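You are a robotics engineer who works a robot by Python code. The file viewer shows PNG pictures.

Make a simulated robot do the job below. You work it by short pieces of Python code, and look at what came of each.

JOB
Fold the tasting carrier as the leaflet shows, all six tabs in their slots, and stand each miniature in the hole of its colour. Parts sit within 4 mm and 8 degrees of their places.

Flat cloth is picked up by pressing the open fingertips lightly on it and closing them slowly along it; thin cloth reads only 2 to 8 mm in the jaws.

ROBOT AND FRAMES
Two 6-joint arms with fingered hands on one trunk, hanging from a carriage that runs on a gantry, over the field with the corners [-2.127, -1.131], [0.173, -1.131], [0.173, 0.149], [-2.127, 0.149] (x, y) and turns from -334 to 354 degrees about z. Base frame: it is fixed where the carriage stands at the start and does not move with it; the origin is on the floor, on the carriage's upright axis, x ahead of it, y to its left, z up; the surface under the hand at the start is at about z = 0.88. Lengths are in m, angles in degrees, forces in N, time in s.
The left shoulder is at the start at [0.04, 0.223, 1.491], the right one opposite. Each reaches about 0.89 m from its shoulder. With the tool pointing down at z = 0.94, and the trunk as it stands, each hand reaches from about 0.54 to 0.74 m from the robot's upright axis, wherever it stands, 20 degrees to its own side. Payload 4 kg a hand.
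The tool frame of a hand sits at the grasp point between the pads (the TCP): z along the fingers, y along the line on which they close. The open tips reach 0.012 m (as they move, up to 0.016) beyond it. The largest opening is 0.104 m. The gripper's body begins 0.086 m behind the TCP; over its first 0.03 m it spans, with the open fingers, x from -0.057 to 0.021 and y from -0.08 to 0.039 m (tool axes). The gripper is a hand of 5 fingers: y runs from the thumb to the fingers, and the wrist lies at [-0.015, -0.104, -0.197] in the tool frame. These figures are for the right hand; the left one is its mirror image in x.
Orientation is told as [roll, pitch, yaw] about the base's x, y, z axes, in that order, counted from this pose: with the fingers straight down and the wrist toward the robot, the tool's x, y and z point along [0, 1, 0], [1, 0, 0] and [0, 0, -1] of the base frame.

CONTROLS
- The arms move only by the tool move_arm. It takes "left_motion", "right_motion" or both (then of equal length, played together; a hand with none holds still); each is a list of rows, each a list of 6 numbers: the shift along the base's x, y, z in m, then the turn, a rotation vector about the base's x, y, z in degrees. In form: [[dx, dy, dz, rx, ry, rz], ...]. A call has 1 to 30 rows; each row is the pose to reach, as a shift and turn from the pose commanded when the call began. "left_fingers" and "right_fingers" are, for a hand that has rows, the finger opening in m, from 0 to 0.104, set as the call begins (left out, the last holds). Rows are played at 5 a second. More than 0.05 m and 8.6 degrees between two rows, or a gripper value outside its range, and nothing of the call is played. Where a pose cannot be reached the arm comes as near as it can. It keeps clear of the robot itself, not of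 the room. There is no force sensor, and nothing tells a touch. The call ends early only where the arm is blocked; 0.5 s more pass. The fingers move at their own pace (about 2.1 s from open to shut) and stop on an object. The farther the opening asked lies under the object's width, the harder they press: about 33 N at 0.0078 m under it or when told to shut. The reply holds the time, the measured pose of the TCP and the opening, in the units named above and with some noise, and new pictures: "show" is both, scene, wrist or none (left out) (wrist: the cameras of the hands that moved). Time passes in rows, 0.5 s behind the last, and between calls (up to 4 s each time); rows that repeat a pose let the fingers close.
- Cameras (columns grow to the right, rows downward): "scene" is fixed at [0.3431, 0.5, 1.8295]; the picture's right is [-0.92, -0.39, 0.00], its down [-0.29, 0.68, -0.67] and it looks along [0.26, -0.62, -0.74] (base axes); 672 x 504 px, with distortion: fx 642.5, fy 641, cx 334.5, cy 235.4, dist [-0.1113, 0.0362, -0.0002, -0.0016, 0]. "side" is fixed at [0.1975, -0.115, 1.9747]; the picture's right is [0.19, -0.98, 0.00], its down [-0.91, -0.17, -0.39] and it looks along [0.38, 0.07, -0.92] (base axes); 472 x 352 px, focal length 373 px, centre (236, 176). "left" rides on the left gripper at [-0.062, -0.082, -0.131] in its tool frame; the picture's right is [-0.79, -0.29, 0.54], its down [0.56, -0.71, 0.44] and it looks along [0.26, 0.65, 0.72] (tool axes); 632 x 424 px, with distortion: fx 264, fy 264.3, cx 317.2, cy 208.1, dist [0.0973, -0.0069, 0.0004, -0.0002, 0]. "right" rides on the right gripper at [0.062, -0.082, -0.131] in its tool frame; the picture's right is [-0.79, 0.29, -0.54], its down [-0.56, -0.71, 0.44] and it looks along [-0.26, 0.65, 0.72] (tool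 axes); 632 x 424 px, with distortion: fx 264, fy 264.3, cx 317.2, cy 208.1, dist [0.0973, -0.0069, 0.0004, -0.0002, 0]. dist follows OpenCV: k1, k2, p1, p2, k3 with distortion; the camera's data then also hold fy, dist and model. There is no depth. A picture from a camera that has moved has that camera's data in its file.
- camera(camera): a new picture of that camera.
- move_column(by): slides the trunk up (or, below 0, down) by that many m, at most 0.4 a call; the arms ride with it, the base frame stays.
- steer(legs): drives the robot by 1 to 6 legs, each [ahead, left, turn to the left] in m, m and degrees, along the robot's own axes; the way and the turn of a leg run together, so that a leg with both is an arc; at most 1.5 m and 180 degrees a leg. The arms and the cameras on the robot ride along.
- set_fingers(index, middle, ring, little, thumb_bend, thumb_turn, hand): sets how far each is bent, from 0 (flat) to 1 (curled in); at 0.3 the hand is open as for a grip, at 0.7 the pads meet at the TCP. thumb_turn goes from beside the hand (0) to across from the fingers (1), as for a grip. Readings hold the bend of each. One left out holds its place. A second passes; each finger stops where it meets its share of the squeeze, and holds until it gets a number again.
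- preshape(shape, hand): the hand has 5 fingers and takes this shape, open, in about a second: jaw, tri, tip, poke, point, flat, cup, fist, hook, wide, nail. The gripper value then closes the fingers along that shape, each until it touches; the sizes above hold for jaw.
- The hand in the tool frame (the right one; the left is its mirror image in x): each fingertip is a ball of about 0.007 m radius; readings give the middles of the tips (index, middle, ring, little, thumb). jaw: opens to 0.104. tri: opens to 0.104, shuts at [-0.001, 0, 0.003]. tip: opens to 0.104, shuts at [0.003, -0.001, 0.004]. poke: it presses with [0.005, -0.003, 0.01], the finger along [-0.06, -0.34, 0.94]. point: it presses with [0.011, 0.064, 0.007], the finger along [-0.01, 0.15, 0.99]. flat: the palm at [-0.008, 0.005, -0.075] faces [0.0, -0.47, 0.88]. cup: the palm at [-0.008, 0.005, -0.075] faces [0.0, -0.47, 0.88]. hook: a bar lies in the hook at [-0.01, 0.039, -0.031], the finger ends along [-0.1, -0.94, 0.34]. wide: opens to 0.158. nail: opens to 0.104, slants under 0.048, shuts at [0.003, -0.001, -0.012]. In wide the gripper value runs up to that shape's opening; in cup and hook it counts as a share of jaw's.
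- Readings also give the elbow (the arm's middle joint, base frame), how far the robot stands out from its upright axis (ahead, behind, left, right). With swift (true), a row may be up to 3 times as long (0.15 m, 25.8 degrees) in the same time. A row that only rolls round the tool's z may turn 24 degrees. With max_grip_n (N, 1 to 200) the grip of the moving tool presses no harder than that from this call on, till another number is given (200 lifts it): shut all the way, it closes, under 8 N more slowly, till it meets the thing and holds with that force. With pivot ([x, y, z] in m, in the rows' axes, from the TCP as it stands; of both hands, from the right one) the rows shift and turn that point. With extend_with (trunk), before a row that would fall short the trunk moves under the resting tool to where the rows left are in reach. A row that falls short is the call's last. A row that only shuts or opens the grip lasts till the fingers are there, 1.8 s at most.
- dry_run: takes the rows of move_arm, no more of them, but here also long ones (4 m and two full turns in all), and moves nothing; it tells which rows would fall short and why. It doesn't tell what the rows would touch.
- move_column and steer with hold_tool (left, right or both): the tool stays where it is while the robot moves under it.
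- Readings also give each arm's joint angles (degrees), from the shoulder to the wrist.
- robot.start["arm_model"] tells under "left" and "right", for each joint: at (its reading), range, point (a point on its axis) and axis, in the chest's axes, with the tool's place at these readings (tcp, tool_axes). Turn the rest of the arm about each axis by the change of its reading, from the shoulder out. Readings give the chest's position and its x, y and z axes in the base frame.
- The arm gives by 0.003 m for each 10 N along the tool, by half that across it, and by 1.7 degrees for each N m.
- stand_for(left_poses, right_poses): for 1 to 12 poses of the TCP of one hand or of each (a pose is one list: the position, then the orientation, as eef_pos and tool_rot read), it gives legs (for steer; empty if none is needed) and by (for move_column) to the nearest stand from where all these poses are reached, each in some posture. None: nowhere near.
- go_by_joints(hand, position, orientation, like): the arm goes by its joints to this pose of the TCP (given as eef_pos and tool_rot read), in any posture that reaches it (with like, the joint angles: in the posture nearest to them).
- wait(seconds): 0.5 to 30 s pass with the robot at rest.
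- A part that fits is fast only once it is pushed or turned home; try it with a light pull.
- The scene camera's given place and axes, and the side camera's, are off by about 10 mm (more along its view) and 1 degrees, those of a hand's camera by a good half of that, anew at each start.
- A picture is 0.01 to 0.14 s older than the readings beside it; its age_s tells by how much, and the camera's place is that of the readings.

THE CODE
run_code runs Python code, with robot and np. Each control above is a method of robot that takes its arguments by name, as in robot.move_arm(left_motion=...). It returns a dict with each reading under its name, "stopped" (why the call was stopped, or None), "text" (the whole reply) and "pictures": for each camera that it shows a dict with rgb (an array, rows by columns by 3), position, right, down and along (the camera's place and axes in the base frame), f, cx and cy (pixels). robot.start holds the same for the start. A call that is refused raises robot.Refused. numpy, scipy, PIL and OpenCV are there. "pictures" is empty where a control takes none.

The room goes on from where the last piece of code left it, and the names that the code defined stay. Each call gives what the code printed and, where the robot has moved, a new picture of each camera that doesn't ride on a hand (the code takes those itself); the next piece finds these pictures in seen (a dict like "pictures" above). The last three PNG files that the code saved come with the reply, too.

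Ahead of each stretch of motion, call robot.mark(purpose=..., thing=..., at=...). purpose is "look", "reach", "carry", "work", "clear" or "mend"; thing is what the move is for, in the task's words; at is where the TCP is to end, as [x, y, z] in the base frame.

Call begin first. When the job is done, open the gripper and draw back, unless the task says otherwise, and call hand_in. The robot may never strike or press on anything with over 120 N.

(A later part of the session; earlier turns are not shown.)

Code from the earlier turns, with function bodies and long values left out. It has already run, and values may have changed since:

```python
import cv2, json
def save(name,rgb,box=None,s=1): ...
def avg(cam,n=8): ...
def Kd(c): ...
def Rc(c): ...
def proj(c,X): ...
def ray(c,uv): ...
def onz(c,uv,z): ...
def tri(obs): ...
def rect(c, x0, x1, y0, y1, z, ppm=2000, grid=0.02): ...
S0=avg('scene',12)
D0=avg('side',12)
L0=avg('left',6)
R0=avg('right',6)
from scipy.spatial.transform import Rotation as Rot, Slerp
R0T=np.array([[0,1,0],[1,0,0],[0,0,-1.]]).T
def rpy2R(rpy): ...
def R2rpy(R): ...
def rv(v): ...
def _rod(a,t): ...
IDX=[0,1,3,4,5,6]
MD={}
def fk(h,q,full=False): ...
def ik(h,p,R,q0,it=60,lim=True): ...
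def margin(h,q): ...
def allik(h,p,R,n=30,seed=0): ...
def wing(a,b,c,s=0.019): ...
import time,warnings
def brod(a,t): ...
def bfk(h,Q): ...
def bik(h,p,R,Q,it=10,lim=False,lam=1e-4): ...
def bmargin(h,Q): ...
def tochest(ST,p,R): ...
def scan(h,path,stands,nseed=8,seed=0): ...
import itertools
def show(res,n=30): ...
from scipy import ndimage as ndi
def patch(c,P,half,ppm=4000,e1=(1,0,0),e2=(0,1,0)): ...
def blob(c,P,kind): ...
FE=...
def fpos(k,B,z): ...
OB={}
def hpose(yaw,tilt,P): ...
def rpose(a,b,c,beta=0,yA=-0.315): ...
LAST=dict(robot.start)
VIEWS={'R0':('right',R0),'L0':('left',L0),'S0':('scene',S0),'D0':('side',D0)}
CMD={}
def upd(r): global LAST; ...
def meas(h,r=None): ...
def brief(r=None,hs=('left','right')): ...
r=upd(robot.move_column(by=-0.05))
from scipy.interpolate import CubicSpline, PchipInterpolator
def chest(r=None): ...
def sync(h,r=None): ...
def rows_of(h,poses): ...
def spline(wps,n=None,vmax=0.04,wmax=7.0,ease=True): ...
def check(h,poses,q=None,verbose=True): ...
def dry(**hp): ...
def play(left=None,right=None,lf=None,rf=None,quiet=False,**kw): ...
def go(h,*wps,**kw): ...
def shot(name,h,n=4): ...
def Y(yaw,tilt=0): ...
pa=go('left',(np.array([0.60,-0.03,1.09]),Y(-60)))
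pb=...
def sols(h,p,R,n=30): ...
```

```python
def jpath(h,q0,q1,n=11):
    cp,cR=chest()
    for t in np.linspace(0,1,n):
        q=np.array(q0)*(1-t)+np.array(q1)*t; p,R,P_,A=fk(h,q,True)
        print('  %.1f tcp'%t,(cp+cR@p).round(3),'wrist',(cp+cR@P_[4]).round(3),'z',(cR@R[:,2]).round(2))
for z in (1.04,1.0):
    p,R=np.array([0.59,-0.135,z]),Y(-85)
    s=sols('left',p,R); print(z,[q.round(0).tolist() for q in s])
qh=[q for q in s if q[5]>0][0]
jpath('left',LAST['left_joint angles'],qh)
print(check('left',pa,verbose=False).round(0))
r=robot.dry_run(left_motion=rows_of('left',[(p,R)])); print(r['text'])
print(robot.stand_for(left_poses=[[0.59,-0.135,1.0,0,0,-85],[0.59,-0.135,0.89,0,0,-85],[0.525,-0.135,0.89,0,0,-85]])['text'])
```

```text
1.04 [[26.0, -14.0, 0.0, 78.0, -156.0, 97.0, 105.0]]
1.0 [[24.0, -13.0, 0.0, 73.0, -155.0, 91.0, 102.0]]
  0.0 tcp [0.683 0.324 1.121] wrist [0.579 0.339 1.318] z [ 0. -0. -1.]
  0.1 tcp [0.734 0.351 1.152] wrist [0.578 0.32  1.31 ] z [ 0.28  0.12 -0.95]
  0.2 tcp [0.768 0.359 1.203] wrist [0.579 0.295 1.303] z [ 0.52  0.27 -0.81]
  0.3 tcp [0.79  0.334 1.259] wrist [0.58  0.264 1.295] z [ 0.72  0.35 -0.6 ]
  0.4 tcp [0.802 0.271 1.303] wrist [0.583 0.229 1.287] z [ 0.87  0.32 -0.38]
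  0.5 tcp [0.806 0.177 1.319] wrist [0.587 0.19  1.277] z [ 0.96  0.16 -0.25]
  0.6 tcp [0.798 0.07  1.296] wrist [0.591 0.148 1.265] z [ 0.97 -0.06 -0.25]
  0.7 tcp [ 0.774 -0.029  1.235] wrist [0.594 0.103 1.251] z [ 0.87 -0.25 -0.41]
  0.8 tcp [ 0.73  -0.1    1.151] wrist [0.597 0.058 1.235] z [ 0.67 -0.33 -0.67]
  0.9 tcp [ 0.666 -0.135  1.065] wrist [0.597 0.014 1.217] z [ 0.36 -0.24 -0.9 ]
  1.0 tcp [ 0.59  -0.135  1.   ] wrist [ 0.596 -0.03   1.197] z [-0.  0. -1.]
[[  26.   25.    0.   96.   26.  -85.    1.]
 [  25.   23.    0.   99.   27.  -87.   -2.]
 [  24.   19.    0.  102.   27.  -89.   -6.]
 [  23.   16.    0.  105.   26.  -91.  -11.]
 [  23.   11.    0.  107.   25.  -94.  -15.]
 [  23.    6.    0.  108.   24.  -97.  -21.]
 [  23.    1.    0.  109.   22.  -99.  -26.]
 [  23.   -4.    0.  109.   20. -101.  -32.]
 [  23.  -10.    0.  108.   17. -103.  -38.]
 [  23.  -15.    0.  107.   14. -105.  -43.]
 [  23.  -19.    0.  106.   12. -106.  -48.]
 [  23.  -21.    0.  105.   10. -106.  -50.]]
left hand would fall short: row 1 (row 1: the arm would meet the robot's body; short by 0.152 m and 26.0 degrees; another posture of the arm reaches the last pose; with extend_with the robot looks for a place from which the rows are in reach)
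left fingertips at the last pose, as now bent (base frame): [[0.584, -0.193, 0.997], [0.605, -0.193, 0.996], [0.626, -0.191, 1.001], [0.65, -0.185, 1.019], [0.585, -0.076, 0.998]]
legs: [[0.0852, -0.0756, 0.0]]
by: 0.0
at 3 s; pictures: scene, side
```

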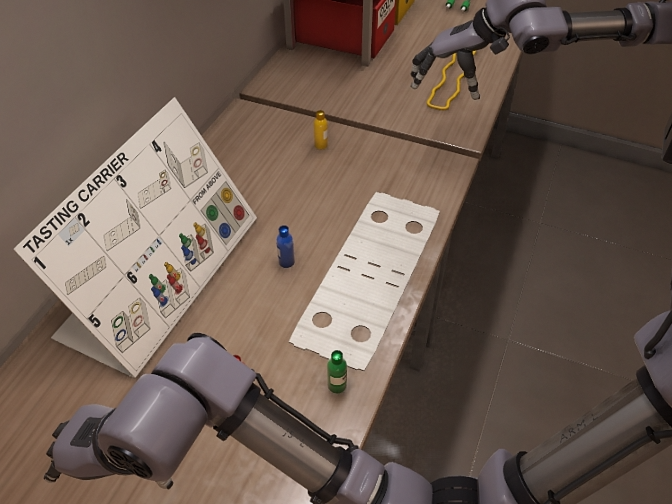

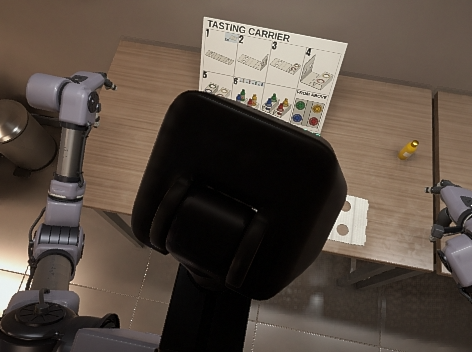

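```python
import re
def qpose(h,q):
    cp,cR=chest(); p,R=fk(h,q); return cp+cR@p,cR@R
for j1,j4 in ((35,50),(25,55),(12,72),(0,85),(-25,90)):
    q0=np.array(LAST['left_joint angles']); qa=np.array([j1,0,0,j4,25,-80,0.])
    qs=[q0+(qa-q0)*t for t in np.linspace(0,1,9)[1:]]+[qa+np.array([0,-k,0,0,0,0,0]) for k in range(1,23)]
    r=robot.dry_run(left_motion=rows_of('left',[qpose('left',q) for q in qs]))
    m=re.search(r'row (\d+)',r['text']); print(j1,j4,'j2 first short:',(qs[int(m.group(1))-1][1] if m else None),r['text'][:200].split('\n')[0])
```

```text
35 50 j2 first short: -18.0 left hand would fall short: row 26, 27, 28, 29, 30 (row 26: the arm would meet the robot's body; short by 0.007 m and 0.0 degrees; another posture of the arm reaches the last pose; with extend_with th
25 55 j2 first short: -15.0 left hand would fall short: row 23, 24, 25, 26, 27, 28, 29, 30 (row 23: the arm would meet the robot's body; short by 0.014 m and 1.0 degrees; another posture of the arm reaches the last pose; with ex
12 72 j2 first short: -12.0 left hand would fall short: row 20, 21, 22, 23, 24, 25, 26, 27, 28, 29, 30 (row 20: the arm would meet the robot's body; short by 0.009 m and 1.0 degrees; another posture of the arm reaches the last p
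0 85 j2 first short: -12.0 left hand would fall short: row 20, 21, 22, 23, 24, 25, 26, 27, 28, 29, 30 (row 20: the arm would meet the robot's body; short by 0.004 m and 0.0 degrees; another posture of the arm reaches the last p
-25 90 j2 first short: -12.0 left hand would fall short: row 20, 21, 22, 23, 24, 25, 26, 27, 28, 29, 30 (row 20: the arm would meet the robot's body; short by 0.013 m and 1.0 degrees; another posture of the arm reaches the last p
at 3 s; pictures: scene, side
```

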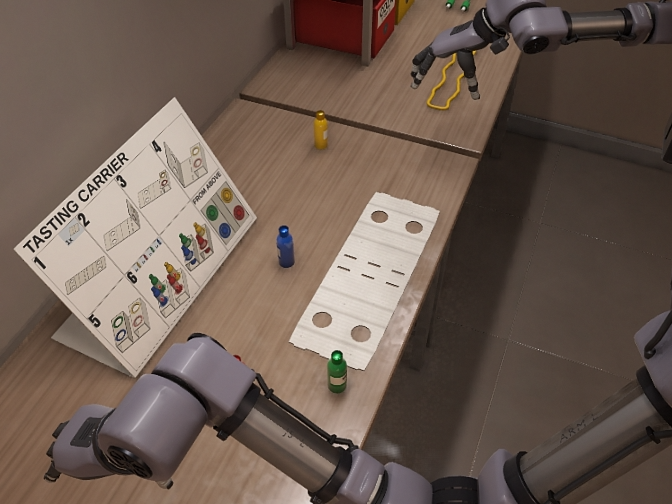

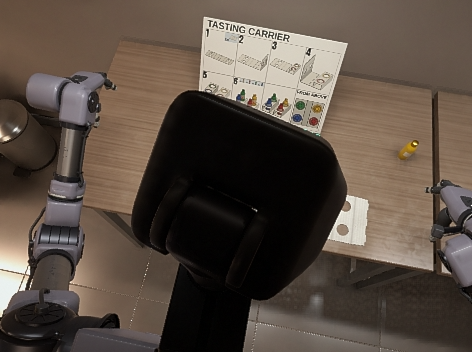

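```python
def j2lim(j1): return np.interp(j1,[12,25,35,60],[-11,-14,-17,-23])
def bmargin(h,Q):
    r=MD[h]['rng']; m=np.minimum(Q-r[:,0],r[:,1]-Q)[:,IDX].min(1)
    return np.minimum(m,2*(Q[:,1]-j2lim(Q[:,0])))
def margin(h,q):
    r=MD[h]['rng']; m=np.minimum(q-r[:,0],r[:,1]-q); m[1]=min(m[1],q[1]-j2lim(q[0])); return m[IDX]
stands=np.array(list(itertools.product([0.05,0.09,0.13,0.17],[-0.18,-0.155,-0.13,-0.10],[1.40,1.44,1.48],[-5,0,5])),float)
holds=[(yaw,tilt) for yaw in (-105,-95,-85) for tilt in (0,8,16)]
HM=np.zeros((len(stands),len(holds)))
for j,(yw,tl) in enumerate(holds):
    ST,sid,Q0,Q,mg,step=scan('left',[hpose(yw,tl,(x,-0.185,0.889)) for x in (0.595,0.56,0.53)],stands,10)
    np.maximum.at(HM[:,j],sid,mg)
for beta in (-28,-20):
    path=[rpose(t,t,t,beta) for t in np.arange(0,91,2)]
    ST,sid,Q0,Q,mg,step=scan('right',path,stands)
    for nm,cols in (('any',list(range(9))),('tilt0',[0,3,6])):
      sc=np.minimum(mg,HM[sid][:,cols].max(1)); done=set(); print('beta',beta,nm,len(set(sid)))
      for i in np.argsort(-sc):
        if sid[i] in done: continue
        done.add(sid[i]); print('  ',ST[i],Q0[i][IDX].round(0),Q[i][IDX].round(0),'mg',mg[i].round(0),'step',step[i].round(0),HM[sid[i]].astype(int))
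        if len(done)>=6: break
    for i in range(len(sid)):
        if np.allclose(ST[i],[0.09,-0.1,1.44,0]): print('here',mg[i],HM[sid[i]].astype(int)); break
```

```text
beta -28 any 5
   [ 0.05 -0.1   1.44  5.  ] [-25.  12. 104. 146.  41.  61.] [-26.   9.  89. -80.  33.   1.] mg 3.0 step 9.0 [0 0 0 0 0 0 0 2 0]
   [ 0.13 -0.1   1.48  5.  ] [-34.   9. 101. 132.  33.  74.] [-35.   4.  86. -67.  35. -20.] mg 2.0 step 9.0 [0 0 0 0 0 0 0 0 2]
   [ 0.09 -0.1   1.44  5.  ] [-31.  12. 107. 142.  40.  65.] [-32.   8.  92. -76.  32.  -4.] mg 1.0 step 9.0 [0 0 0 0 1 0 0 0 2]
   [ 0.05 -0.1   1.4   5.  ] [-27.  15. 112. 150.  47.  58.] [-28.  12.  98. -87.  31.  13.] mg 1.0 step 9.0 [0 0 0 0 0 0 0 0 4]
   [ 0.17 -0.1   1.48  5.  ] [-39.   8. 104. 126.  32.  79.] [-40.   3.  88. -63.  36. -26.] mg 0.0 step 9.0 [0 0 0 0 0 0 0 0 0]
beta -28 tilt0 5
   [ 0.05 -0.1   1.4   5.  ] [-27.  15. 112. 150.  47.  58.] [-28.  12.  98. -87.  31.  13.] mg 1.0 step 9.0 [0 0 0 0 0 0 0 0 4]
   [ 0.05 -0.1   1.44  5.  ] [-25.  12. 104. 146.  41.  61.] [-26.   9.  89. -80.  33.   1.] mg 3.0 step 9.0 [0 0 0 0 0 0 0 2 0]
   [ 0.09 -0.1   1.44  5.  ] [-31.  12. 107. 142.  40.  65.] [-32.   8.  92. -76.  32.  -4.] mg 1.0 step 9.0 [0 0 0 0 1 0 0 0 2]
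   [ 0.13 -0.1   1.48  5.  ] [-34.   9. 101. 132.  33.  74.] [-35.   4.  86. -67.  35. -20.] mg 2.0 step 9.0 [0 0 0 0 0 0 0 0 2]
   [ 0.17 -0.1   1.48  5.  ] [-39.   8. 104. 126.  32.  79.] [-40.   3.  88. -63.  36. -26.] mg 0.0 step 9.0 [0 0 0 0 0 0 0 0 0]
beta -20 any 7
   [ 0.05 -0.1   1.44  5.  ] [-27.  17. 103. 152.  34.  57.] [-27.   5.  85. -66.  35. -20.] mg 3.0 step 9.0 [0 0 0 0 0 0 0 2 0]
   [ 0.13 -0.1   1.48  5.  ] [-36.  13. 101. 136.  27.  71.] [-34.   2.  81. -55.  40. -38.] mg 2.0 step 9.0 [0 0 0 0 0 0 0 0 2]
   [ 0.09 -0.1   1.44  5.  ] [-33.  17. 107. 148.  33.  61.] [-32.   4.  88. -63.  35. -25.] mg 1.0 step 9.0 [0 0 0 0 1 0 0 0 2]
   [ 0.05 -0.1   1.48  0.  ] [-21.  12.  92. 151.  25.  50.] [-20.   2.  73. -67.  41. -26.] mg 1.0 step 10.0 [0 0 0 0 0 0 6 0 0]
   [ 0.05 -0.1   1.4   5.  ] [-29.  20. 112. 157.  41.  55.] [-29.   8.  94. -72.  32. -10.] mg 1.0 step 9.0 [0 0 0 0 0 0 0 0 4]
   [ 0.09 -0.1   1.48  5.  ] [-30.  14.  98. 141.  28.  65.] [-29.   3.  79. -58.  38. -33.] mg 4.0 step 9.0 [0 0 0 0 0 0 0 0 0]
beta -20 tilt0 7
   [ 0.05 -0.1   1.48  0.  ] [-21.  12.  92. 151.  25.  50.] [-20.   2.  73. -67.  41. -26.] mg 1.0 step 10.0 [0 0 0 0 0 0 6 0 0]
   [ 0.05 -0.1   1.4   5.  ] [-29.  20. 112. 157.  41.  55.] [-29.   8.  94. -72.  32. -10.] mg 1.0 step 9.0 [0 0 0 0 0 0 0 0 4]
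   [ 0.05 -0.1   1.44  5.  ] [-27.  17. 103. 152.  34.  57.] [-27.   5.  85. -66.  35. -20.] mg 3.0 step 9.0 [0 0 0 0 0 0 0 2 0]
   [ 0.09 -0.1   1.44  5.  ] [-33.  17. 107. 148.  33.  61.] [-32.   4.  88. -63.  35. -25.] mg 1.0 step 9.0 [0 0 0 0 1 0 0 0 2]
   [ 0.09 -0.1   1.48  5.  ] [-30.  14.  98. 141.  28.  65.] [-29.   3.  79. -58.  38. -33.] mg 4.0 step 9.0 [0 0 0 0 0 0 0 0 0]
   [ 0.13 -0.1   1.48  5.  ] [-36.  13. 101. 136.  27.  71.] [-34.   2.  81. -55.  40. -38.] mg 2.0 step 9.0 [0 0 0 0 0 0 0 0 2]
at 3 s; pictures: none, as the robot has not moved
```

```python
def hingepath(keys,n=46):
    K=np.array(keys,float); ph=K.sum(1); t=np.linspace(0,ph[-1],n)
    return np.stack([np.interp(t,ph,K[:,i]) for i in range(3)],1)
PT={'leaflet':[(0,0,0),(8,8,4),(80,15,15),(90,45,75),(90,82,98)],
    'uniform':[(0,0,0),(88,84,98)],
    'tipfirst':[(0,0,0),(2,10,75),(10,80,90),(88,84,98)]}
stands=np.array(list(itertools.product(np.arange(-0.3,0.18,0.078),np.arange(-0.33,0.1,0.05),np.arange(1.15,1.63,0.065),[-20,-10,0,10,20,30])),float)
holds=[(yaw,tilt) for yaw in (-100,-85,-65,-45) for tilt in (0,15)]
t0=time.time()
HM=np.zeros((len(stands),len(holds)))
for j,(yw,tl) in enumerate(holds):
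    ST,sid,Q0,Q,mg,step=scan('left',[hpose(yw,tl,(0.53,-0.185,0.889))],stands,6)
    np.maximum.at(HM[:,j],sid,mg)
good=np.where(HM.max(1)>2)[0]; print(len(stands),len(good),time.time()-t0)
for pn,keys in PT.items():
  for beta in (-35,-20):
    path=[rpose(*t,beta) for t in hingepath(keys)]
    ST,sid,Q0,Q,mg,step=scan('right',path,stands[good],8); sid=good[sid]
    sc=np.minimum(mg,HM[sid].max(1)); done=set(); print(pn,'beta',beta,len(set(sid)))
    for i in np.argsort(-sc):
        if sid[i] in done: continue
        done.add(sid[i]); print('  ',ST[i],Q0[i][IDX].round(0),Q[i][IDX].round(0),'mg',mg[i].round(0),'step',step[i].round(0),HM[sid[i]].astype(int))
        if len(done)>=5: break
print(time.time()-t0)
```

```text
3024 1309 28.181229829788208
leaflet beta -35 15
   [ 0.012 -0.03   1.41   0.   ] [-15.  18. 100. 155.  47.  57.] [-17.  21.  91. -92.  41.  30.] mg 8.0 step 9.0 [7 0 0 5 0 0 0 0]
   [-0.222 -0.08   1.28   0.   ] [ 23.   8.  80. 156.  59.  39.] [  25.   12.   70. -118.   56.   52.] mg 7.0 step 8.0 [ 0  0  0  0  0  0  0 11]
   [-0.222 -0.13   1.215 10.   ] [ 18.  16.  98. 160.  77.  43.] [  20.   23.   89. -122.   56.   74.] mg 4.0 step 8.0 [0 0 0 0 0 0 0 6]
   [ 0.012 -0.08   1.41  10.   ] [-22.  18. 107. 148.  55.  69.] [-26.  22.  97. -90.  28.  33.] mg 7.0 step 11.0 [0 0 0 3 0 0 0 0]
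   [-0.222 -0.08   1.215  0.   ] [ 25.   9.  89. 159.  69.  34.] [  28.   14.   78. -121.   62.   62.] mg 3.0 step 9.0 [ 0  0  0  0  0  0  1 11]
leaflet beta -20 4
   [ 0.09  -0.03   1.475  0.   ] [-27.  23.  94. 153.  23.  60.] [-26.  11.  78. -57.  43. -27.] mg 7.0 step 9.0 [0 8 0 0 0 0 0 0]
   [ 0.012 -0.08   1.41  10.   ] [-28.  27. 107. 157.  42.  64.] [-28.  13.  92. -62.  28. -13.] mg 3.0 step 8.0 [0 0 0 3 0 0 0 0]
   [-0.066 -0.08   1.41  10.   ] [-15.  26.  97. 164.  41.  55.] [-15.  15.  82. -67.  30.  -6.] mg 0.0 step 8.0 [0 0 0 0 0 3 0 0]
   [  0.168  -0.03    1.475 -10.   ] [-30.  21.  95. 161.  15.  45.] [-30.  10.  80. -66.  50. -26.] mg 0.0 step 12.0 [0 7 0 0 0 0 0 0]
uniform beta -35 28
   [-0.066 -0.13   1.41  10.   ] [ -9.  10.  97. 145.  55.  62.] [ -11.   15.   88. -105.   34.   42.] mg 8.0 step 11.0 [0 0 0 0 4 9 0 0]
   [ 0.012 -0.03   1.41   0.   ] [-15.  18. 100. 155.  47.  57.] [-17.  21.  90. -92.  41.  30.] mg 9.0 step 10.0 [7 0 0 5 0 0 0 0]
   [-0.144 -0.13   1.28  10.   ] [  4.  15. 106. 157.  73.  49.] [   4.   24.   98. -120.   48.   72.] mg 7.0 step 9.0 [0 0 0 0 0 9 0 0]
   [-0.222 -0.18   1.215 10.   ] [ 19.   7.  98. 151.  78.  41.] [  22.   15.   90. -130.   58.   76.] mg 6.0 step 8.0 [ 0  0  0  0  0  0  0 10]
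   [-0.144 -0.23   1.345 20.   ] [ -0.   8. 101. 143.  71.  60.] [  -2.   18.   95. -130.   36.   75.] mg 6.0 step 13.0 [0 0 0 0 0 0 0 7]
uniform beta -20 13
   [ 0.09  -0.03   1.475  0.   ] [-27.  23.  94. 153.  23.  60.] [-26.  12.  78. -57.  43. -27.] mg 11.0 step 9.0 [0 8 0 0 0 0 0 0]
   [-0.066 -0.13   1.41  10.   ] [-14.  18.  99. 158.  43.  52.] [-14.   8.  83. -76.  29.  -2.] mg 6.0 step 8.0 [0 0 0 0 4 9 0 0]
   [ 0.012 -0.13   1.475 10.   ] [-22.  13.  94. 144.  33.  63.] [-22.   3.  78. -59.  32. -28.] mg 5.0 step 8.0 [0 0 4 0 0 2 0 0]
   [ 0.09  -0.08   1.475  0.   ] [-27.  15.  96. 150.  25.  56.] [-27.   5.  80. -64.  41. -26.] mg 5.0 step 10.0 [ 2 14  0  6  0  0  0  0]
   [-0.144 -0.23   1.345 20.   ] [ -6.  15. 105. 156.  61.  52.] [  -7.   11.   89. -106.   20.   35.] mg 4.0 step 15.0 [0 0 0 0 0 0 0 7]
tipfirst beta -35 33
   [-0.222 -0.18   1.215 10.   ] [ 19.   7.  98. 151.  78.  41.] [  22.   15.   90. -130.   58.   76.] mg 12.0 step 9.0 [ 0  0  0  0  0  0  0 10]
   [-0.144 -0.13   1.28  10.   ] [  4.  15. 106. 157.  73.  49.] [   4.   24.   98. -120.   48.   72.] mg 7.0 step 10.0 [0 0 0 0 0 9 0 0]
   [-0.144 -0.23   1.345 20.   ] [ -0.   8. 101. 143.  71.  60.] [  -2.   18.   95. -130.   36.   75.] mg 10.0 step 13.0 [0 0 0 0 0 0 0 7]
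   [-0.144 -0.23   1.15  20.   ] [  9.  14. 126. 151. 101.  42.] [  12.   30.  119. -137.   64.  109.] mg 7.0 step 15.0 [0 0 0 0 0 8 0 1]
   [-0.066 -0.18   1.215 20.   ] [-10.  24. 133. 157.  96.  57.] [ -11.   48.  129. -139.   43.  121.] mg 7.0 step 49.0 [0 0 2 5 0 0 0 0]
tipfirst beta -20 18
   [ 0.012 -0.13   1.41  10.   ] [-26.  17. 109. 153.  43.  57.] [-26.   6.  92. -72.  28.  -9.] mg 10.0 step 8.0 [ 3  0  1 11  0  0  0  0]
   [-0.144 -0.23   1.345 20.   ] [ -6.  15. 105. 156.  61.  52.] [  -7.   11.   89. -106.   20.   35.] mg 8.0 step 15.0 [0 0 0 0 0 0 0 7]
   [-0.066 -0.13   1.41  10.   ] [-14.  18.  99. 158.  43.  52.] [-14.   8.  83. -76.  29.  -2.] mg 6.0 step 8.0 [0 0 0 0 4 9 0 0]
   [ 0.012 -0.13   1.345 10.   ] [-28.  23. 121. 159.  54.  55.] [-29.  12. 105. -87.  25.  13.] mg 5.0 step 11.0 [ 4 10  0  6  0  0  0  0]
   [ 0.09 -0.13  1.41 10.  ] [-38.  16. 116. 145.  41.  64.] [-38.   3.  99. -66.  29. -21.] mg 5.0 step 9.0 [0 6 0 0 0 0 0 0]
49.287201166152954
at 3 s; pictures: none, as the robot has not moved
```

```python
stands=np.array(list(itertools.product([0.06,0.09,0.13,0.17],[-0.10,-0.08,-0.06,-0.04,-0.02],[1.40,1.44,1.48],[-8,-4,0,4,8])),float)
holds=[(yaw,12) for yaw in (-110,-100,-90,-80)]
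HM=np.zeros((len(stands),len(holds)));HQ={}
for j,(yw,tl) in enumerate(holds):
    ST,sid,Q0,Q,mg,step=scan('left',[hpose(yw,tl,(x,-0.185,0.889)) for x in (0.585,0.555,0.52)],stands,20)
    for i in np.argsort(mg): HM[sid[i],j]=mg[i]; HQ[sid[i],j]=(Q0[i][IDX].round(0),Q[i][IDX].round(0))
PT['mid']=[(0,0,0),(8,8,4),(60,25,30),(85,45,80),(88,84,98)]
for pn in ('leaflet','mid','uniform'):
  for beta in (-27,-20):
    path=[rpose(*t,beta) for t in hingepath(PT[pn])]
    ST,sid,Q0,Q,mg,step=scan('right',path,stands,10)
    sc=np.minimum(mg,HM[sid].max(1)); done=set(); print(pn,'beta',beta,len(set(sid)))
    for i in np.argsort(-sc):
        if sid[i] in done: continue
        done.add(sid[i]); print('  ',ST[i],Q0[i][IDX].round(0),'mg',mg[i].round(0),HM[sid[i]].astype(int),HQ.get((sid[i],np.argmax(HM[sid[i]]))))
        if len(done)>=4: break
```

```text
leaflet beta -27 103
   [ 0.13 -0.04  1.48 -4.  ] [-28.  16.  96. 146.  26.  62.] mg 3.0 [0 2 0 0] (array([  31.,   -9.,   25., -134.,   66.,   65.]), array([  14.,  -10.,   51., -139.,   74.,   72.]))
   [ 0.09 -0.02  1.44 -4.  ] [-25.  21. 100. 157.  32.  55.] mg 5.0 [0 2 0 0] (array([  41.,  -10.,   14., -133.,   65.,   66.]), array([  21.,  -12.,   49., -141.,   76.,   77.]))
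   [ 0.06 -0.02  1.44 -4.  ] [-20.  20.  97. 160.  32.  51.] mg 4.0 [0 0 2 0] (array([  38.,  -10.,   21., -132.,   60.,   74.]), array([  20.,  -12.,   51., -139.,   69.,   83.]))
   [ 0.13 -0.02  1.44 -8.  ] [-28.  20. 102. 158.  29.  51.] mg 2.0 [4 1 0 0] (array([  34.,   -8.,   30., -137.,   76.,   67.]), array([  18.,  -10.,   55., -141.,   83.,   73.]))
leaflet beta -20 87
   [ 0.09 -0.04  1.48 -4.  ] [-23.  19.  91. 158.  20.  49.] mg 2.0 [0 0 3 0] (array([  32.,   -9.,   22., -130.,   59.,   69.]), array([  15.,  -10.,   50., -136.,   66.,   78.]))
   [ 0.13 -0.04  1.48 -4.  ] [-29.  20.  95. 152.  20.  56.] mg 2.0 [0 2 0 0] (array([  31.,   -9.,   25., -134.,   66.,   65.]), array([  14.,  -10.,   51., -139.,   74.,   72.]))
   [ 0.13 -0.02  1.48 -8.  ] [-25.  21.  91. 163.  16.  44.] mg 1.0 [0 3 1 0] (array([  28.,   -8.,   30., -133.,   66.,   68.]), array([  13.,  -10.,   53., -138.,   72.,   74.]))
   [ 0.06 -0.06  1.48  0.  ] [-22.  18.  91. 154.  24.  54.] mg 1.0 [0 0 0 1] (array([  34.,  -10.,   18., -127.,   52.,   71.]), array([  15.,  -11.,   49., -136.,   61.,   81.]))
mid beta -27 148
   [ 0.06 -0.04  1.44 -4.  ] [-20.  17.  98. 158.  33.  50.] mg 6.0 [0 0 5 0] (array([  35.,   -8.,   26., -132.,   63.,   75.]), array([  19.,  -10.,   53., -138.,   71.,   83.]))
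   [ 0.13 -0.02  1.44 -8.  ] [-28.  20. 102. 158.  29.  51.] mg 6.0 [4 1 0 0] (array([  34.,   -8.,   30., -137.,   76.,   67.]), array([  18.,  -10.,   55., -141.,   83.,   73.]))
   [ 0.17 -0.04  1.48 -8.  ] [-31.  15.  98. 146.  23.  59.] mg 4.0 [4 4 2 0] (array([  26.,   -7.,   35., -136.,   75.,   64.]), array([  11.,   -9.,   56., -140.,   80.,   69.]))
   [ 0.06 -0.06  1.44  0.  ] [-24.  17. 101. 153.  36.  56.] mg 5.0 [0 0 3 0] (array([  39.,  -10.,   18., -132.,   62.,   70.]), array([  20.,  -11.,   50., -139.,   72.,   80.]))
mid beta -20 140
   [ 0.17 -0.04  1.48 -8.  ] [-32.  19.  96. 154.  16.  52.] mg 5.0 [4 4 2 0] (array([  26.,   -7.,   35., -136.,   75.,   64.]), array([  11.,   -9.,   56., -140.,   80.,   69.]))
   [ 0.06 -0.06  1.44  0.  ] [-25.  21. 100. 159.  30.  51.] mg 4.0 [0 0 3 0] (array([  39.,  -10.,   18., -132.,   62.,   70.]), array([  20.,  -11.,   50., -139.,   72.,   80.]))
   [ 0.09 -0.04  1.48 -4.  ] [-23.  19.  91. 158.  20.  49.] mg 6.0 [0 0 3 0] (array([  32.,   -9.,   22., -130.,   59.,   69.]), array([  15.,  -10.,   50., -136.,   66.,   78.]))
   [ 0.09 -0.06  1.44  0.  ] [-30.  21. 103. 156.  30.  55.] mg 3.0 [0 3 0 0] (array([  44.,  -10.,   10., -133.,   66.,   62.]), array([  21.,  -11.,   49., -141.,   79.,   74.]))
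uniform beta -27 141
   [ 0.06 -0.04  1.44 -4.  ] [-20.  17.  98. 158.  33.  50.] mg 6.0 [0 0 5 0] (array([  35.,   -8.,   26., -132.,   63.,   75.]), array([  19.,  -10.,   53., -138.,   71.,   83.]))
   [ 0.09 -0.04  1.44 -8.  ] [-22.  15.  99. 159.  30.  45.] mg 5.0 [ 0 10  6  4] (array([  33.,   -5.,   32., -132.,   71.,   72.]), array([  17.,   -7.,   56., -136.,   78.,   79.]))
   [ 0.13 -0.02  1.44 -8.  ] [-28.  20. 102. 158.  29.  51.] mg 6.0 [4 1 0 0] (array([  34.,   -8.,   30., -137.,   76.,   67.]), array([  18.,  -10.,   55., -141.,   83.,   73.]))
   [ 0.09 -0.04  1.4  -4.  ] [-27.  21. 110. 160.  39.  52.] mg 4.0 [6 2 0 0] (array([  47.,   -9.,   13., -136.,   75.,   63.]), array([  25.,  -11.,   50., -142.,   88.,   74.]))
uniform beta -20 177
   [ 0.09 -0.06  1.48 -4.  ] [-24.  16.  92. 156.  21.  48.] mg 6.0 [0 0 7 4] (array([  30.,   -7.,   27., -130.,   61.,   70.]), array([  14.,   -8.,   52., -135.,   68.,   77.]))
   [ 0.13 -0.06  1.48 -4.  ] [-29.  17.  96. 151.  20.  54.] mg 6.0 [0 5 4 2] (array([  29.,   -7.,   29., -133.,   69.,   66.]), array([  13.,   -8.,   53., -138.,   75.,   72.]))
   [ 0.06 -0.08  1.48  0.  ] [-22.  15.  92. 152.  25.  53.] mg 6.0 [0 0 0 5] (array([  32.,   -8.,   23., -128.,   55.,   72.]), array([  15.,   -9.,   51., -135.,   62.,   81.]))
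   [ 0.09 -0.08  1.48  0.  ] [-27.  15.  95. 149.  24.  56.] mg 5.0 [0 0 6 2] (array([  34.,   -8.,   19., -130.,   61.,   66.]), array([  16.,   -9.,   49., -136.,   70.,   75.]))
at 3 s; pictures: none, as the robot has not moved
```

```python
def prof(h,path,ST,q0):
    ST=np.array([ST],float);Q=np.array([q0],float);out=[]
    for i,(p,R) in enumerate(path):
        Q,e=bik(h,*tochest(ST,p,R),Q,30 if i==0 else 6,False,1e-5); out.append(np.r_[Q[0],e[0]])
    out=np.array(out); m=np.min([margin(h,q[:7]) for q in out],0)
    return m.round(1),out
PT['hyb']=[(0,0,0),(10,16,24),(35,48,62),(88,84,98)]
PT['hyb2']=[(0,0,0),(6,14,35),(22,52,76),(88,84,98)]
for ST in ([0.089,-0.1,1.44,0],[0.089,-0.1,1.48,0],[0.10,-0.075,1.48,-2],[0.10,-0.065,1.48,-4]):
    print(ST)
    for pn in ('uniform','hyb','hyb2'):
        for beta in (-20,-15):
            m,o=prof('right',[rpose(*t,beta) for t in hingepath(PT[pn])],ST,[-29,13,0,105,151,32,52]); print('   ',pn,beta,m,'minj6',np.abs(o[:,5]).min().round(0),'step',np.abs(np.diff(o[:,:7],axis=0)).max().round(0),o[:,7].max().round(4))
    for yw,tl in ((-90,12),(-90,6),(-95,12),(-95,6)):
        m,o=prof('left',[hpose(yw,tl,(x,-0.185,z)) for x,z in ((0.585,0.96),(0.585,0.889),(0.555,0.889),(0.52,0.889))],ST,[26,-6,0,40,-129,68,76]); print('   hold',yw,tl,m,o[:,7].max().round(4))
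```

```text
[0.089, -0.1, 1.44, 0]
    uniform -20 [ 36.2  -1.4  37.3  10.8  25.8 107.2] minj6 30.0 step 10.0 0.0
    uniform -15 [ 35.2  -1.6  36.3   5.1  29.1 114.1] minj6 26.0 step 10.0 0.0
    hyb -20 [ 36.4  -0.1  38.1  10.8  24.6 105.7] minj6 30.0 step 10.0 0.0
    hyb -15 [ 35.4  -0.1  37.4   5.1  28.3 112.7] minj6 26.0 step 10.0 0.0
    hyb2 -20 [ 36.4   1.2  38.7  10.8  21.6 103.7] minj6 30.0 step 11.0 0.0
    hyb2 -15 [ 35.6   1.4  38.3   5.1  26.2 110.7] minj6 26.0 step 10.0 0.0
   hold -90 12 [79.   3.8 38.8 26.7 31.9 84.4] 0.0
   hold -90 6 [78.6  1.9 44.7 18.5 29.3 80.5] 0.0
   hold -95 12 [82.5  4.7 30.7 26.7 29.9 88.9] 0.0
   hold -95 6 [81.7  2.7 38.1 18.6 27.6 85. ] 0.0
[0.089, -0.1, 1.48, 0]
    uniform -20 [ 39.3   0.1  29.8  17.   12.5 100.2] minj6 24.0 step 10.0 0.0
    uniform -15 [ 38.3  -0.1  36.5  10.6  17.5 107.2] minj6 20.0 step 10.0 0.0
    hyb -20 [39.4  1.2 23.  17.   9.3 98.3] minj6 24.0 step 10.0 0.0
    hyb -15 [ 38.5   1.2  33.5  10.6  16.  105.3] minj6 20.0 step 10.0 0.0
    hyb2 -20 [ 39.4   2.3 -77.1  17.  -13.5  77.2] minj6 24.0 step 41.0 0.0172
    hyb2 -15 [ 38.7   2.4  21.3  10.6  10.3 102.7] minj6 20.0 step 10.0 0.0
   hold -90 12 [81.4  4.9 20.4 28.2 37.8 90.3] 0.0
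   hold -90 6 [80.5  3.  30.  20.  35.6 85.3] 0.0
   hold -95 12 [ 95.1   8.6 -44.9  28.2  36.1  95. ] 0.0077
   hold -95 6 [83.8  3.9 19.3 20.3 34.1 89.9] 0.0
[0.1, -0.075, 1.48, -2]
    uniform -20 [39.1  2.1 29.1 13.3 12.  98.8] minj6 22.0 step 10.0 0.0
    uniform -15 [ 38.1   2.1  36.1   6.3  17.  105.7] minj6 18.0 step 10.0 0.0
    hyb -20 [39.3  3.2 21.7 13.3  8.5 96.8] minj6 22.0 step 11.0 0.0
    hyb -15 [ 38.4   3.3  32.9   6.3  15.3 103.8] minj6 18.0 step 10.0 0.0
    hyb2 -20 [ 39.3   4.2 -77.4  13.3 -13.6  76.8] minj6 22.0 step 43.0 0.0189
    hyb2 -15 [ 38.6   4.5  19.2   6.3   9.3 101.1] minj6 18.0 step 11.0 0.0
   hold -90 12 [78.7  3.  28.2 27.  38.5 87.8] 0.0
   hold -90 6 [78.   1.2 35.8 18.7 36.1 82.9] 0.0
   hold -95 12 [82.4  4.1 16.4 27.3 36.5 92.2] 0.0
   hold -95 6 [81.2  2.1 27.6 19.2 34.4 87.3] 0.0
[0.1, -0.065, 1.48, -4]
    uniform -20 [40.5  2.5 26.3  9.3 11.2 97.9] minj6 21.0 step 11.0 0.0
    uniform -15 [ 39.5   2.5  34.1   0.8  16.6 104.8] minj6 16.0 step 11.0 0.0
    hyb -20 [40.7  3.6 16.4  9.3  6.5 95.9] minj6 21.0 step 11.0 0.0
    hyb -15 [ 39.8   3.7  30.5   0.8  14.8 102.8] minj6 16.0 step 12.0 0.0
    hyb2 -20 [ 40.8   4.5 -76.7   9.3 -12.2  77.1] minj6 21.0 step 12.0 0.0135
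    hyb2 -15 [ 40.1   4.8 -72.9   0.8 -12.7  74.7] minj6 16.0 step 12.0 0.0002
   hold -90 12 [77.9  3.3 30.7 27.6 39.3 86.4] 0.0
   hold -90 6 [77.3  1.6 37.7 19.3 36.7 81.5] 0.0
   hold -95 12 [81.5  4.4 20.5 27.9 37.1 90.8] 0.0
   hold -95 6 [80.5  2.5 30.2 19.8 34.9 85.9] 0.0
at 3 s; pictures: none, as the robot has not moved
```

```python
def gbj(h,p,R,like):
    r=upd(robot.go_by_joints(hand=h,position=[float(x) for x in p],orientation=[float(x) for x in R2rpy(R)],like=[float(x) for x in like]))
    CMD[h]=(np.array(p,float),R); brief(r); return r
p,R=hpose(-92,12,(0.585,-0.185,0.889))
print('cam at contact',p+R@np.array([-0.062,-0.082,-0.131]),'wrist',p+R@np.array([0.015,-0.104,-0.197]))
p,R=hpose(-92,12,(0.585,-0.18,1.02))
robot.mark(purpose='reach',thing='tasting carrier',at=p.tolist())
r=upd(robot.move_column(by=0.02)); sync('left');sync('right')
s=sols('left',p,R); print(s)
qh=[q for q in s if q[5]>0][0]
try: gbj('left',p,R,qh)
except robot.Refused as e: print('refused',e)
shot('L3','left'); shot('R3','right')
save('a.png',np.hstack([VIEWS['L3'][1]['rgb'],VIEWS['R3'][1]['rgb']]))
```

```text
cam at contact [ 0.5288 -0.0179  0.9919] wrist [0.607  0.0146 1.0519]
[array([  25.0037,   -6.9606,    0.    ,   65.4306, -137.3233,   89.6422,   91.1195]), array([ 23.7921, -19.564 ,   0.    ,  81.088 ,  31.3003, -99.1395, -77.5262])]
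t 8.1 stopped None chest [0.0889, -0.1002, 1.4594] [0.0867, -0.1056, -0.2]
  left [0.5883, -0.1224, 1.0112] [0.2, -12.0, -91.9] open 0.1037 q [25.0, -7.1, 0.0, 65.4, -137.4, 89.3, 91.0]  err mm [ 1.3  0.1 -0.7] deg [-0.  -0.2  0.1]
  right [0.5382, -0.5335, 1.1507] [0.0, 0.0, -0.1] open 0.1035 q [-13.5, 69.2, 0.0, 125.7, 43.2, -60.3, 38.9]  err mm [-0.1  0.2 -0.1] deg [0. 0. 0.]
at 8 s; pictures: scene, side, a.png
```

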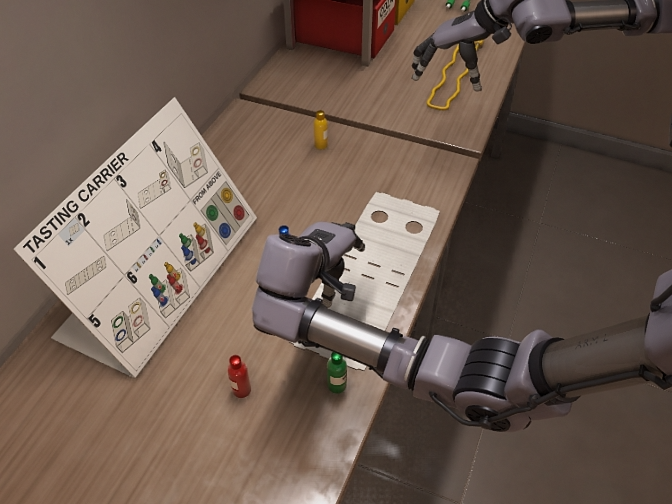

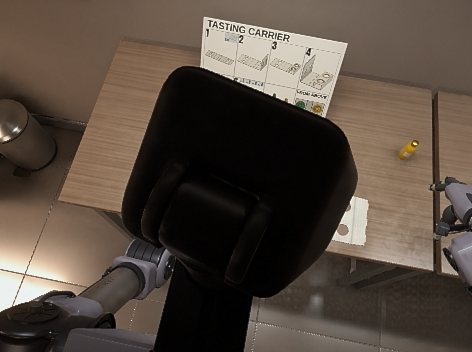

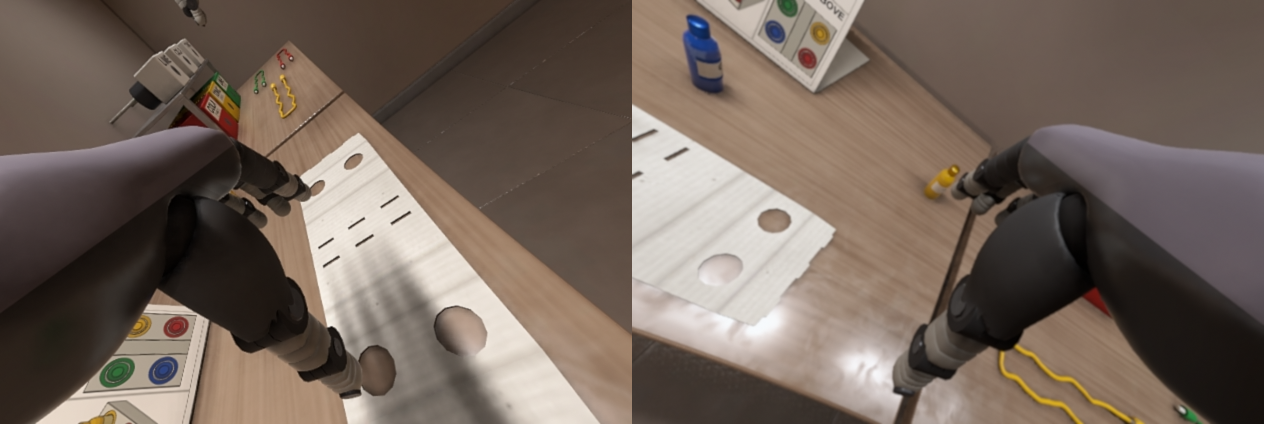

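```python
def blob(c,P,kind,ang=0):
    P=np.array(P,float); e1=rv([0,0,ang])[:,0]; e2=rv([0,0,ang])[:,1]
    for it in range(3):
        half=(0.024,0.024) if kind=='h' else (0.018,0.009)
        im,X,ins=patch(c,P,half,e1=e1,e2=e2)
        if not ins: return None
        g=im[...,2]
        # shading: plane fit on the rim of the patch
        a,b=np.meshgrid(np.linspace(-1,1,g.shape[0]),np.linspace(-1,1,g.shape[1]),indexing='ij')
        rim=(np.hypot(a,b)>0.9) if kind=='h' else ((np.abs(a)>0.88)|(np.abs(b)>0.6))
        A=np.stack([np.ones_like(a),a,b,a*a,a*b,b*b],-1); w=rim.copy()
        for k in range(3):
            co=np.linalg.lstsq(A[w],g[w],rcond=None)[0]; w=rim&(g>0.88*(A@co))
        g=g/np.maximum(A@co,1)
        lo=np.median(g[np.hypot(a,b)<0.55]) if kind=='h' else np.percentile(g,8)
        if lo>0.9: return None
        m=g<(1+lo)/2
        lab,n=ndi.label(m)
        if n==0: return None
        sz=ndi.sum(m,lab,range(1,n+1)); mm=ndi.binary_fill_holes(lab==(1+np.argmax(sz)))
        P=X[mm].mean(0)
    ext=np.array([np.ptp(X[mm]@e1),np.ptp(X[mm]@e2)]); area=mm.sum()/4000**2
    ok=(abs(np.sqrt(area*4/np.pi)-0.036)<0.0018 and abs(ext[0]-ext[1])<0.003) if kind=='h' else (0.023<ext[0]<0.029 and ext[1]<0.0085)
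    return (proj(c,P)[0],P,area,ext) if ok else None
def detect(nm,c,B,z):
    OB[nm]={}
    for k in FE:
        try: r=blob(c,fpos(k,B,z),k[0],B[2])
        except Exception as e: r=None
        if r is not None: OB[nm][k]=r[0]
    print(nm,list(OB[nm]))
for nm in ('R1','R2','R3'): detect(nm,VIEWS[nm][1],(0.583,-0.246,-1.8),0.88)
save('a.png',np.vstack([rect(VIEWS[n][1],0.46,0.68,-0.48,0.04,0.88,2000) for n in ('L3','R1','R3')]))
save('b.png',VIEWS['L3'][1]['rgb'],None,2)
```

```text
R1 ['hRf', 'sRf']
R2 ['hRf', 'sRf']
R3 ['hRf', 'sRf']
at 8 s; pictures: a.png, b.png
```

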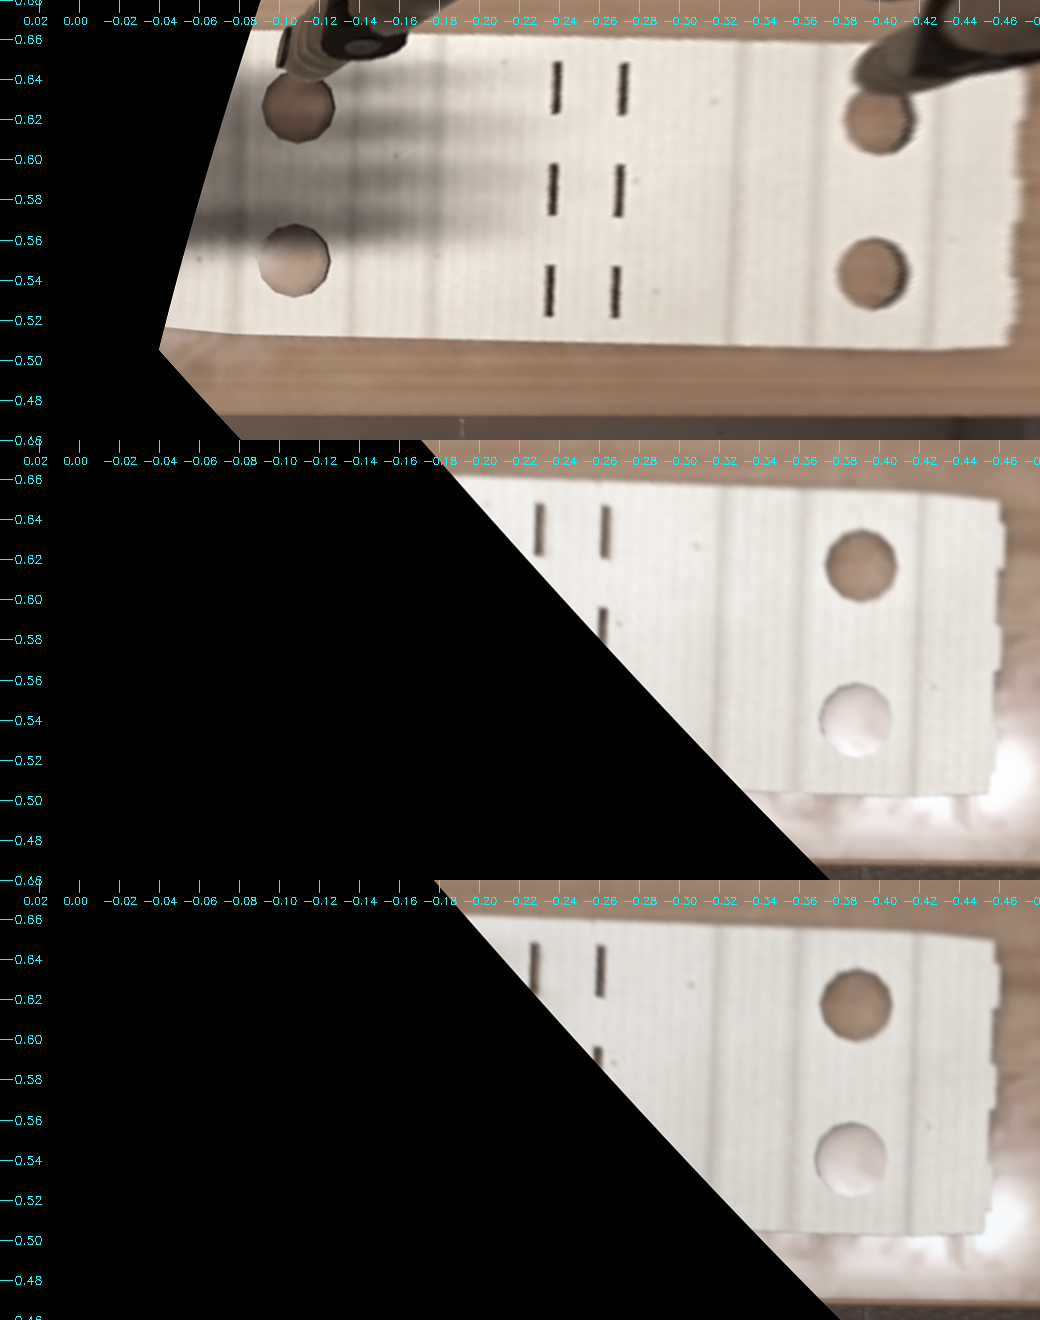

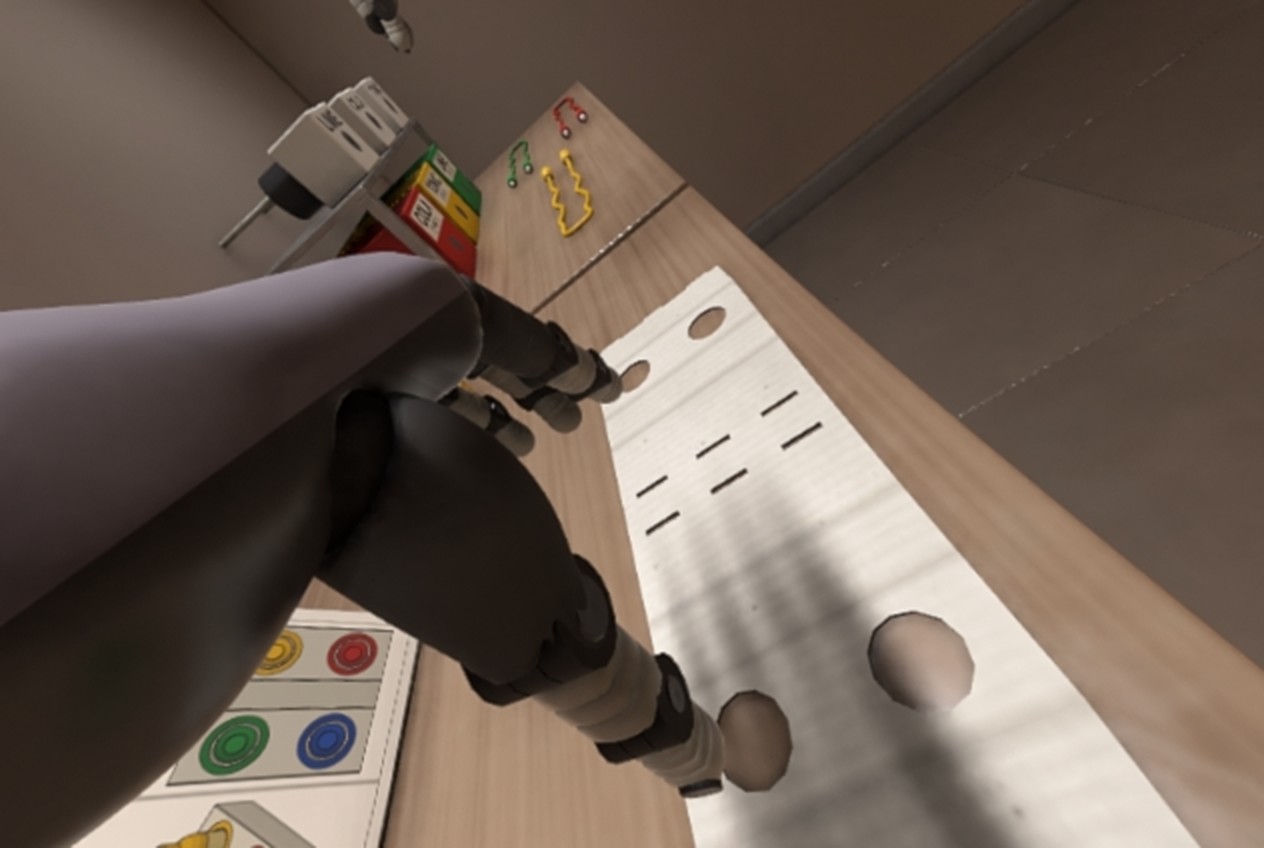

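```python
detect('L3',VIEWS['L3'][1],(0.585,-0.253,-1.6),0.88)
r=blob(VIEWS['L3'][1],(0.5495,-0.107,0.88),'h'); print(r)
def tips(h,r=None):
    r=r or LAST; p,R=meas(h,r); return p+np.array(r[h+'_fingertips'])@R.T
def drawballs(c,P,rad=0.007,s=4,box=None,im=None):
    if im is None: im=cv2.resize(np.clip(c['rgb'],0,255).astype(np.uint8),None,fx=s,fy=s,interpolation=cv2.INTER_CUBIC)
    for X in P:
        v=X-c['position']; d=np.linalg.norm(v); v/=d
        a=np.cross(v,[0.3,0.5,0.8]);a/=np.linalg.norm(a);b=np.cross(v,a); t=np.linspace(0,2*np.pi,40)
        uv=proj(c,X+rad*(np.cos(t)[:,None]*a+np.sin(t)[:,None]*b))
        cv2.polylines(im,[((uv+.5)*s).astype(np.int32)],True,(0,255,0),1)
    return im if box is None else im[box[1]*s:box[3]*s,box[0]*s:box[2]*s]
def bright(c,g=0.6):
    c=dict(c); c['rgb']=255*(np.clip(c['rgb'],0,255)/255)**g; return c
a=drawballs(bright(VIEWS['L3'][1]),tips('left'),s=4,box=(220,140,400,420)); b=drawballs(bright(VIEWS['R3'][1]),tips('right'),s=4,box=(235,140,415,420))
save('a.png',np.hstack([a,b]))
S3=avg('scene',6); VIEWS['S3']=('scene',S3)
save('b.png',drawballs(bright(S3),np.vstack([tips('left'),tips('right')]),s=6,box=(390,0,520,110)))
save('c.png',drawballs(bright(S3),np.vstack([tips('left'),tips('right')]),s=5,box=(210,200,440,410)))
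```

```text
L3 ['hRn', 'sLf', 'sLm', 'sLn', 'sRf', 'sRm', 'sRn']
None
at 8 s; pictures: a.png, b.png, c.png
```

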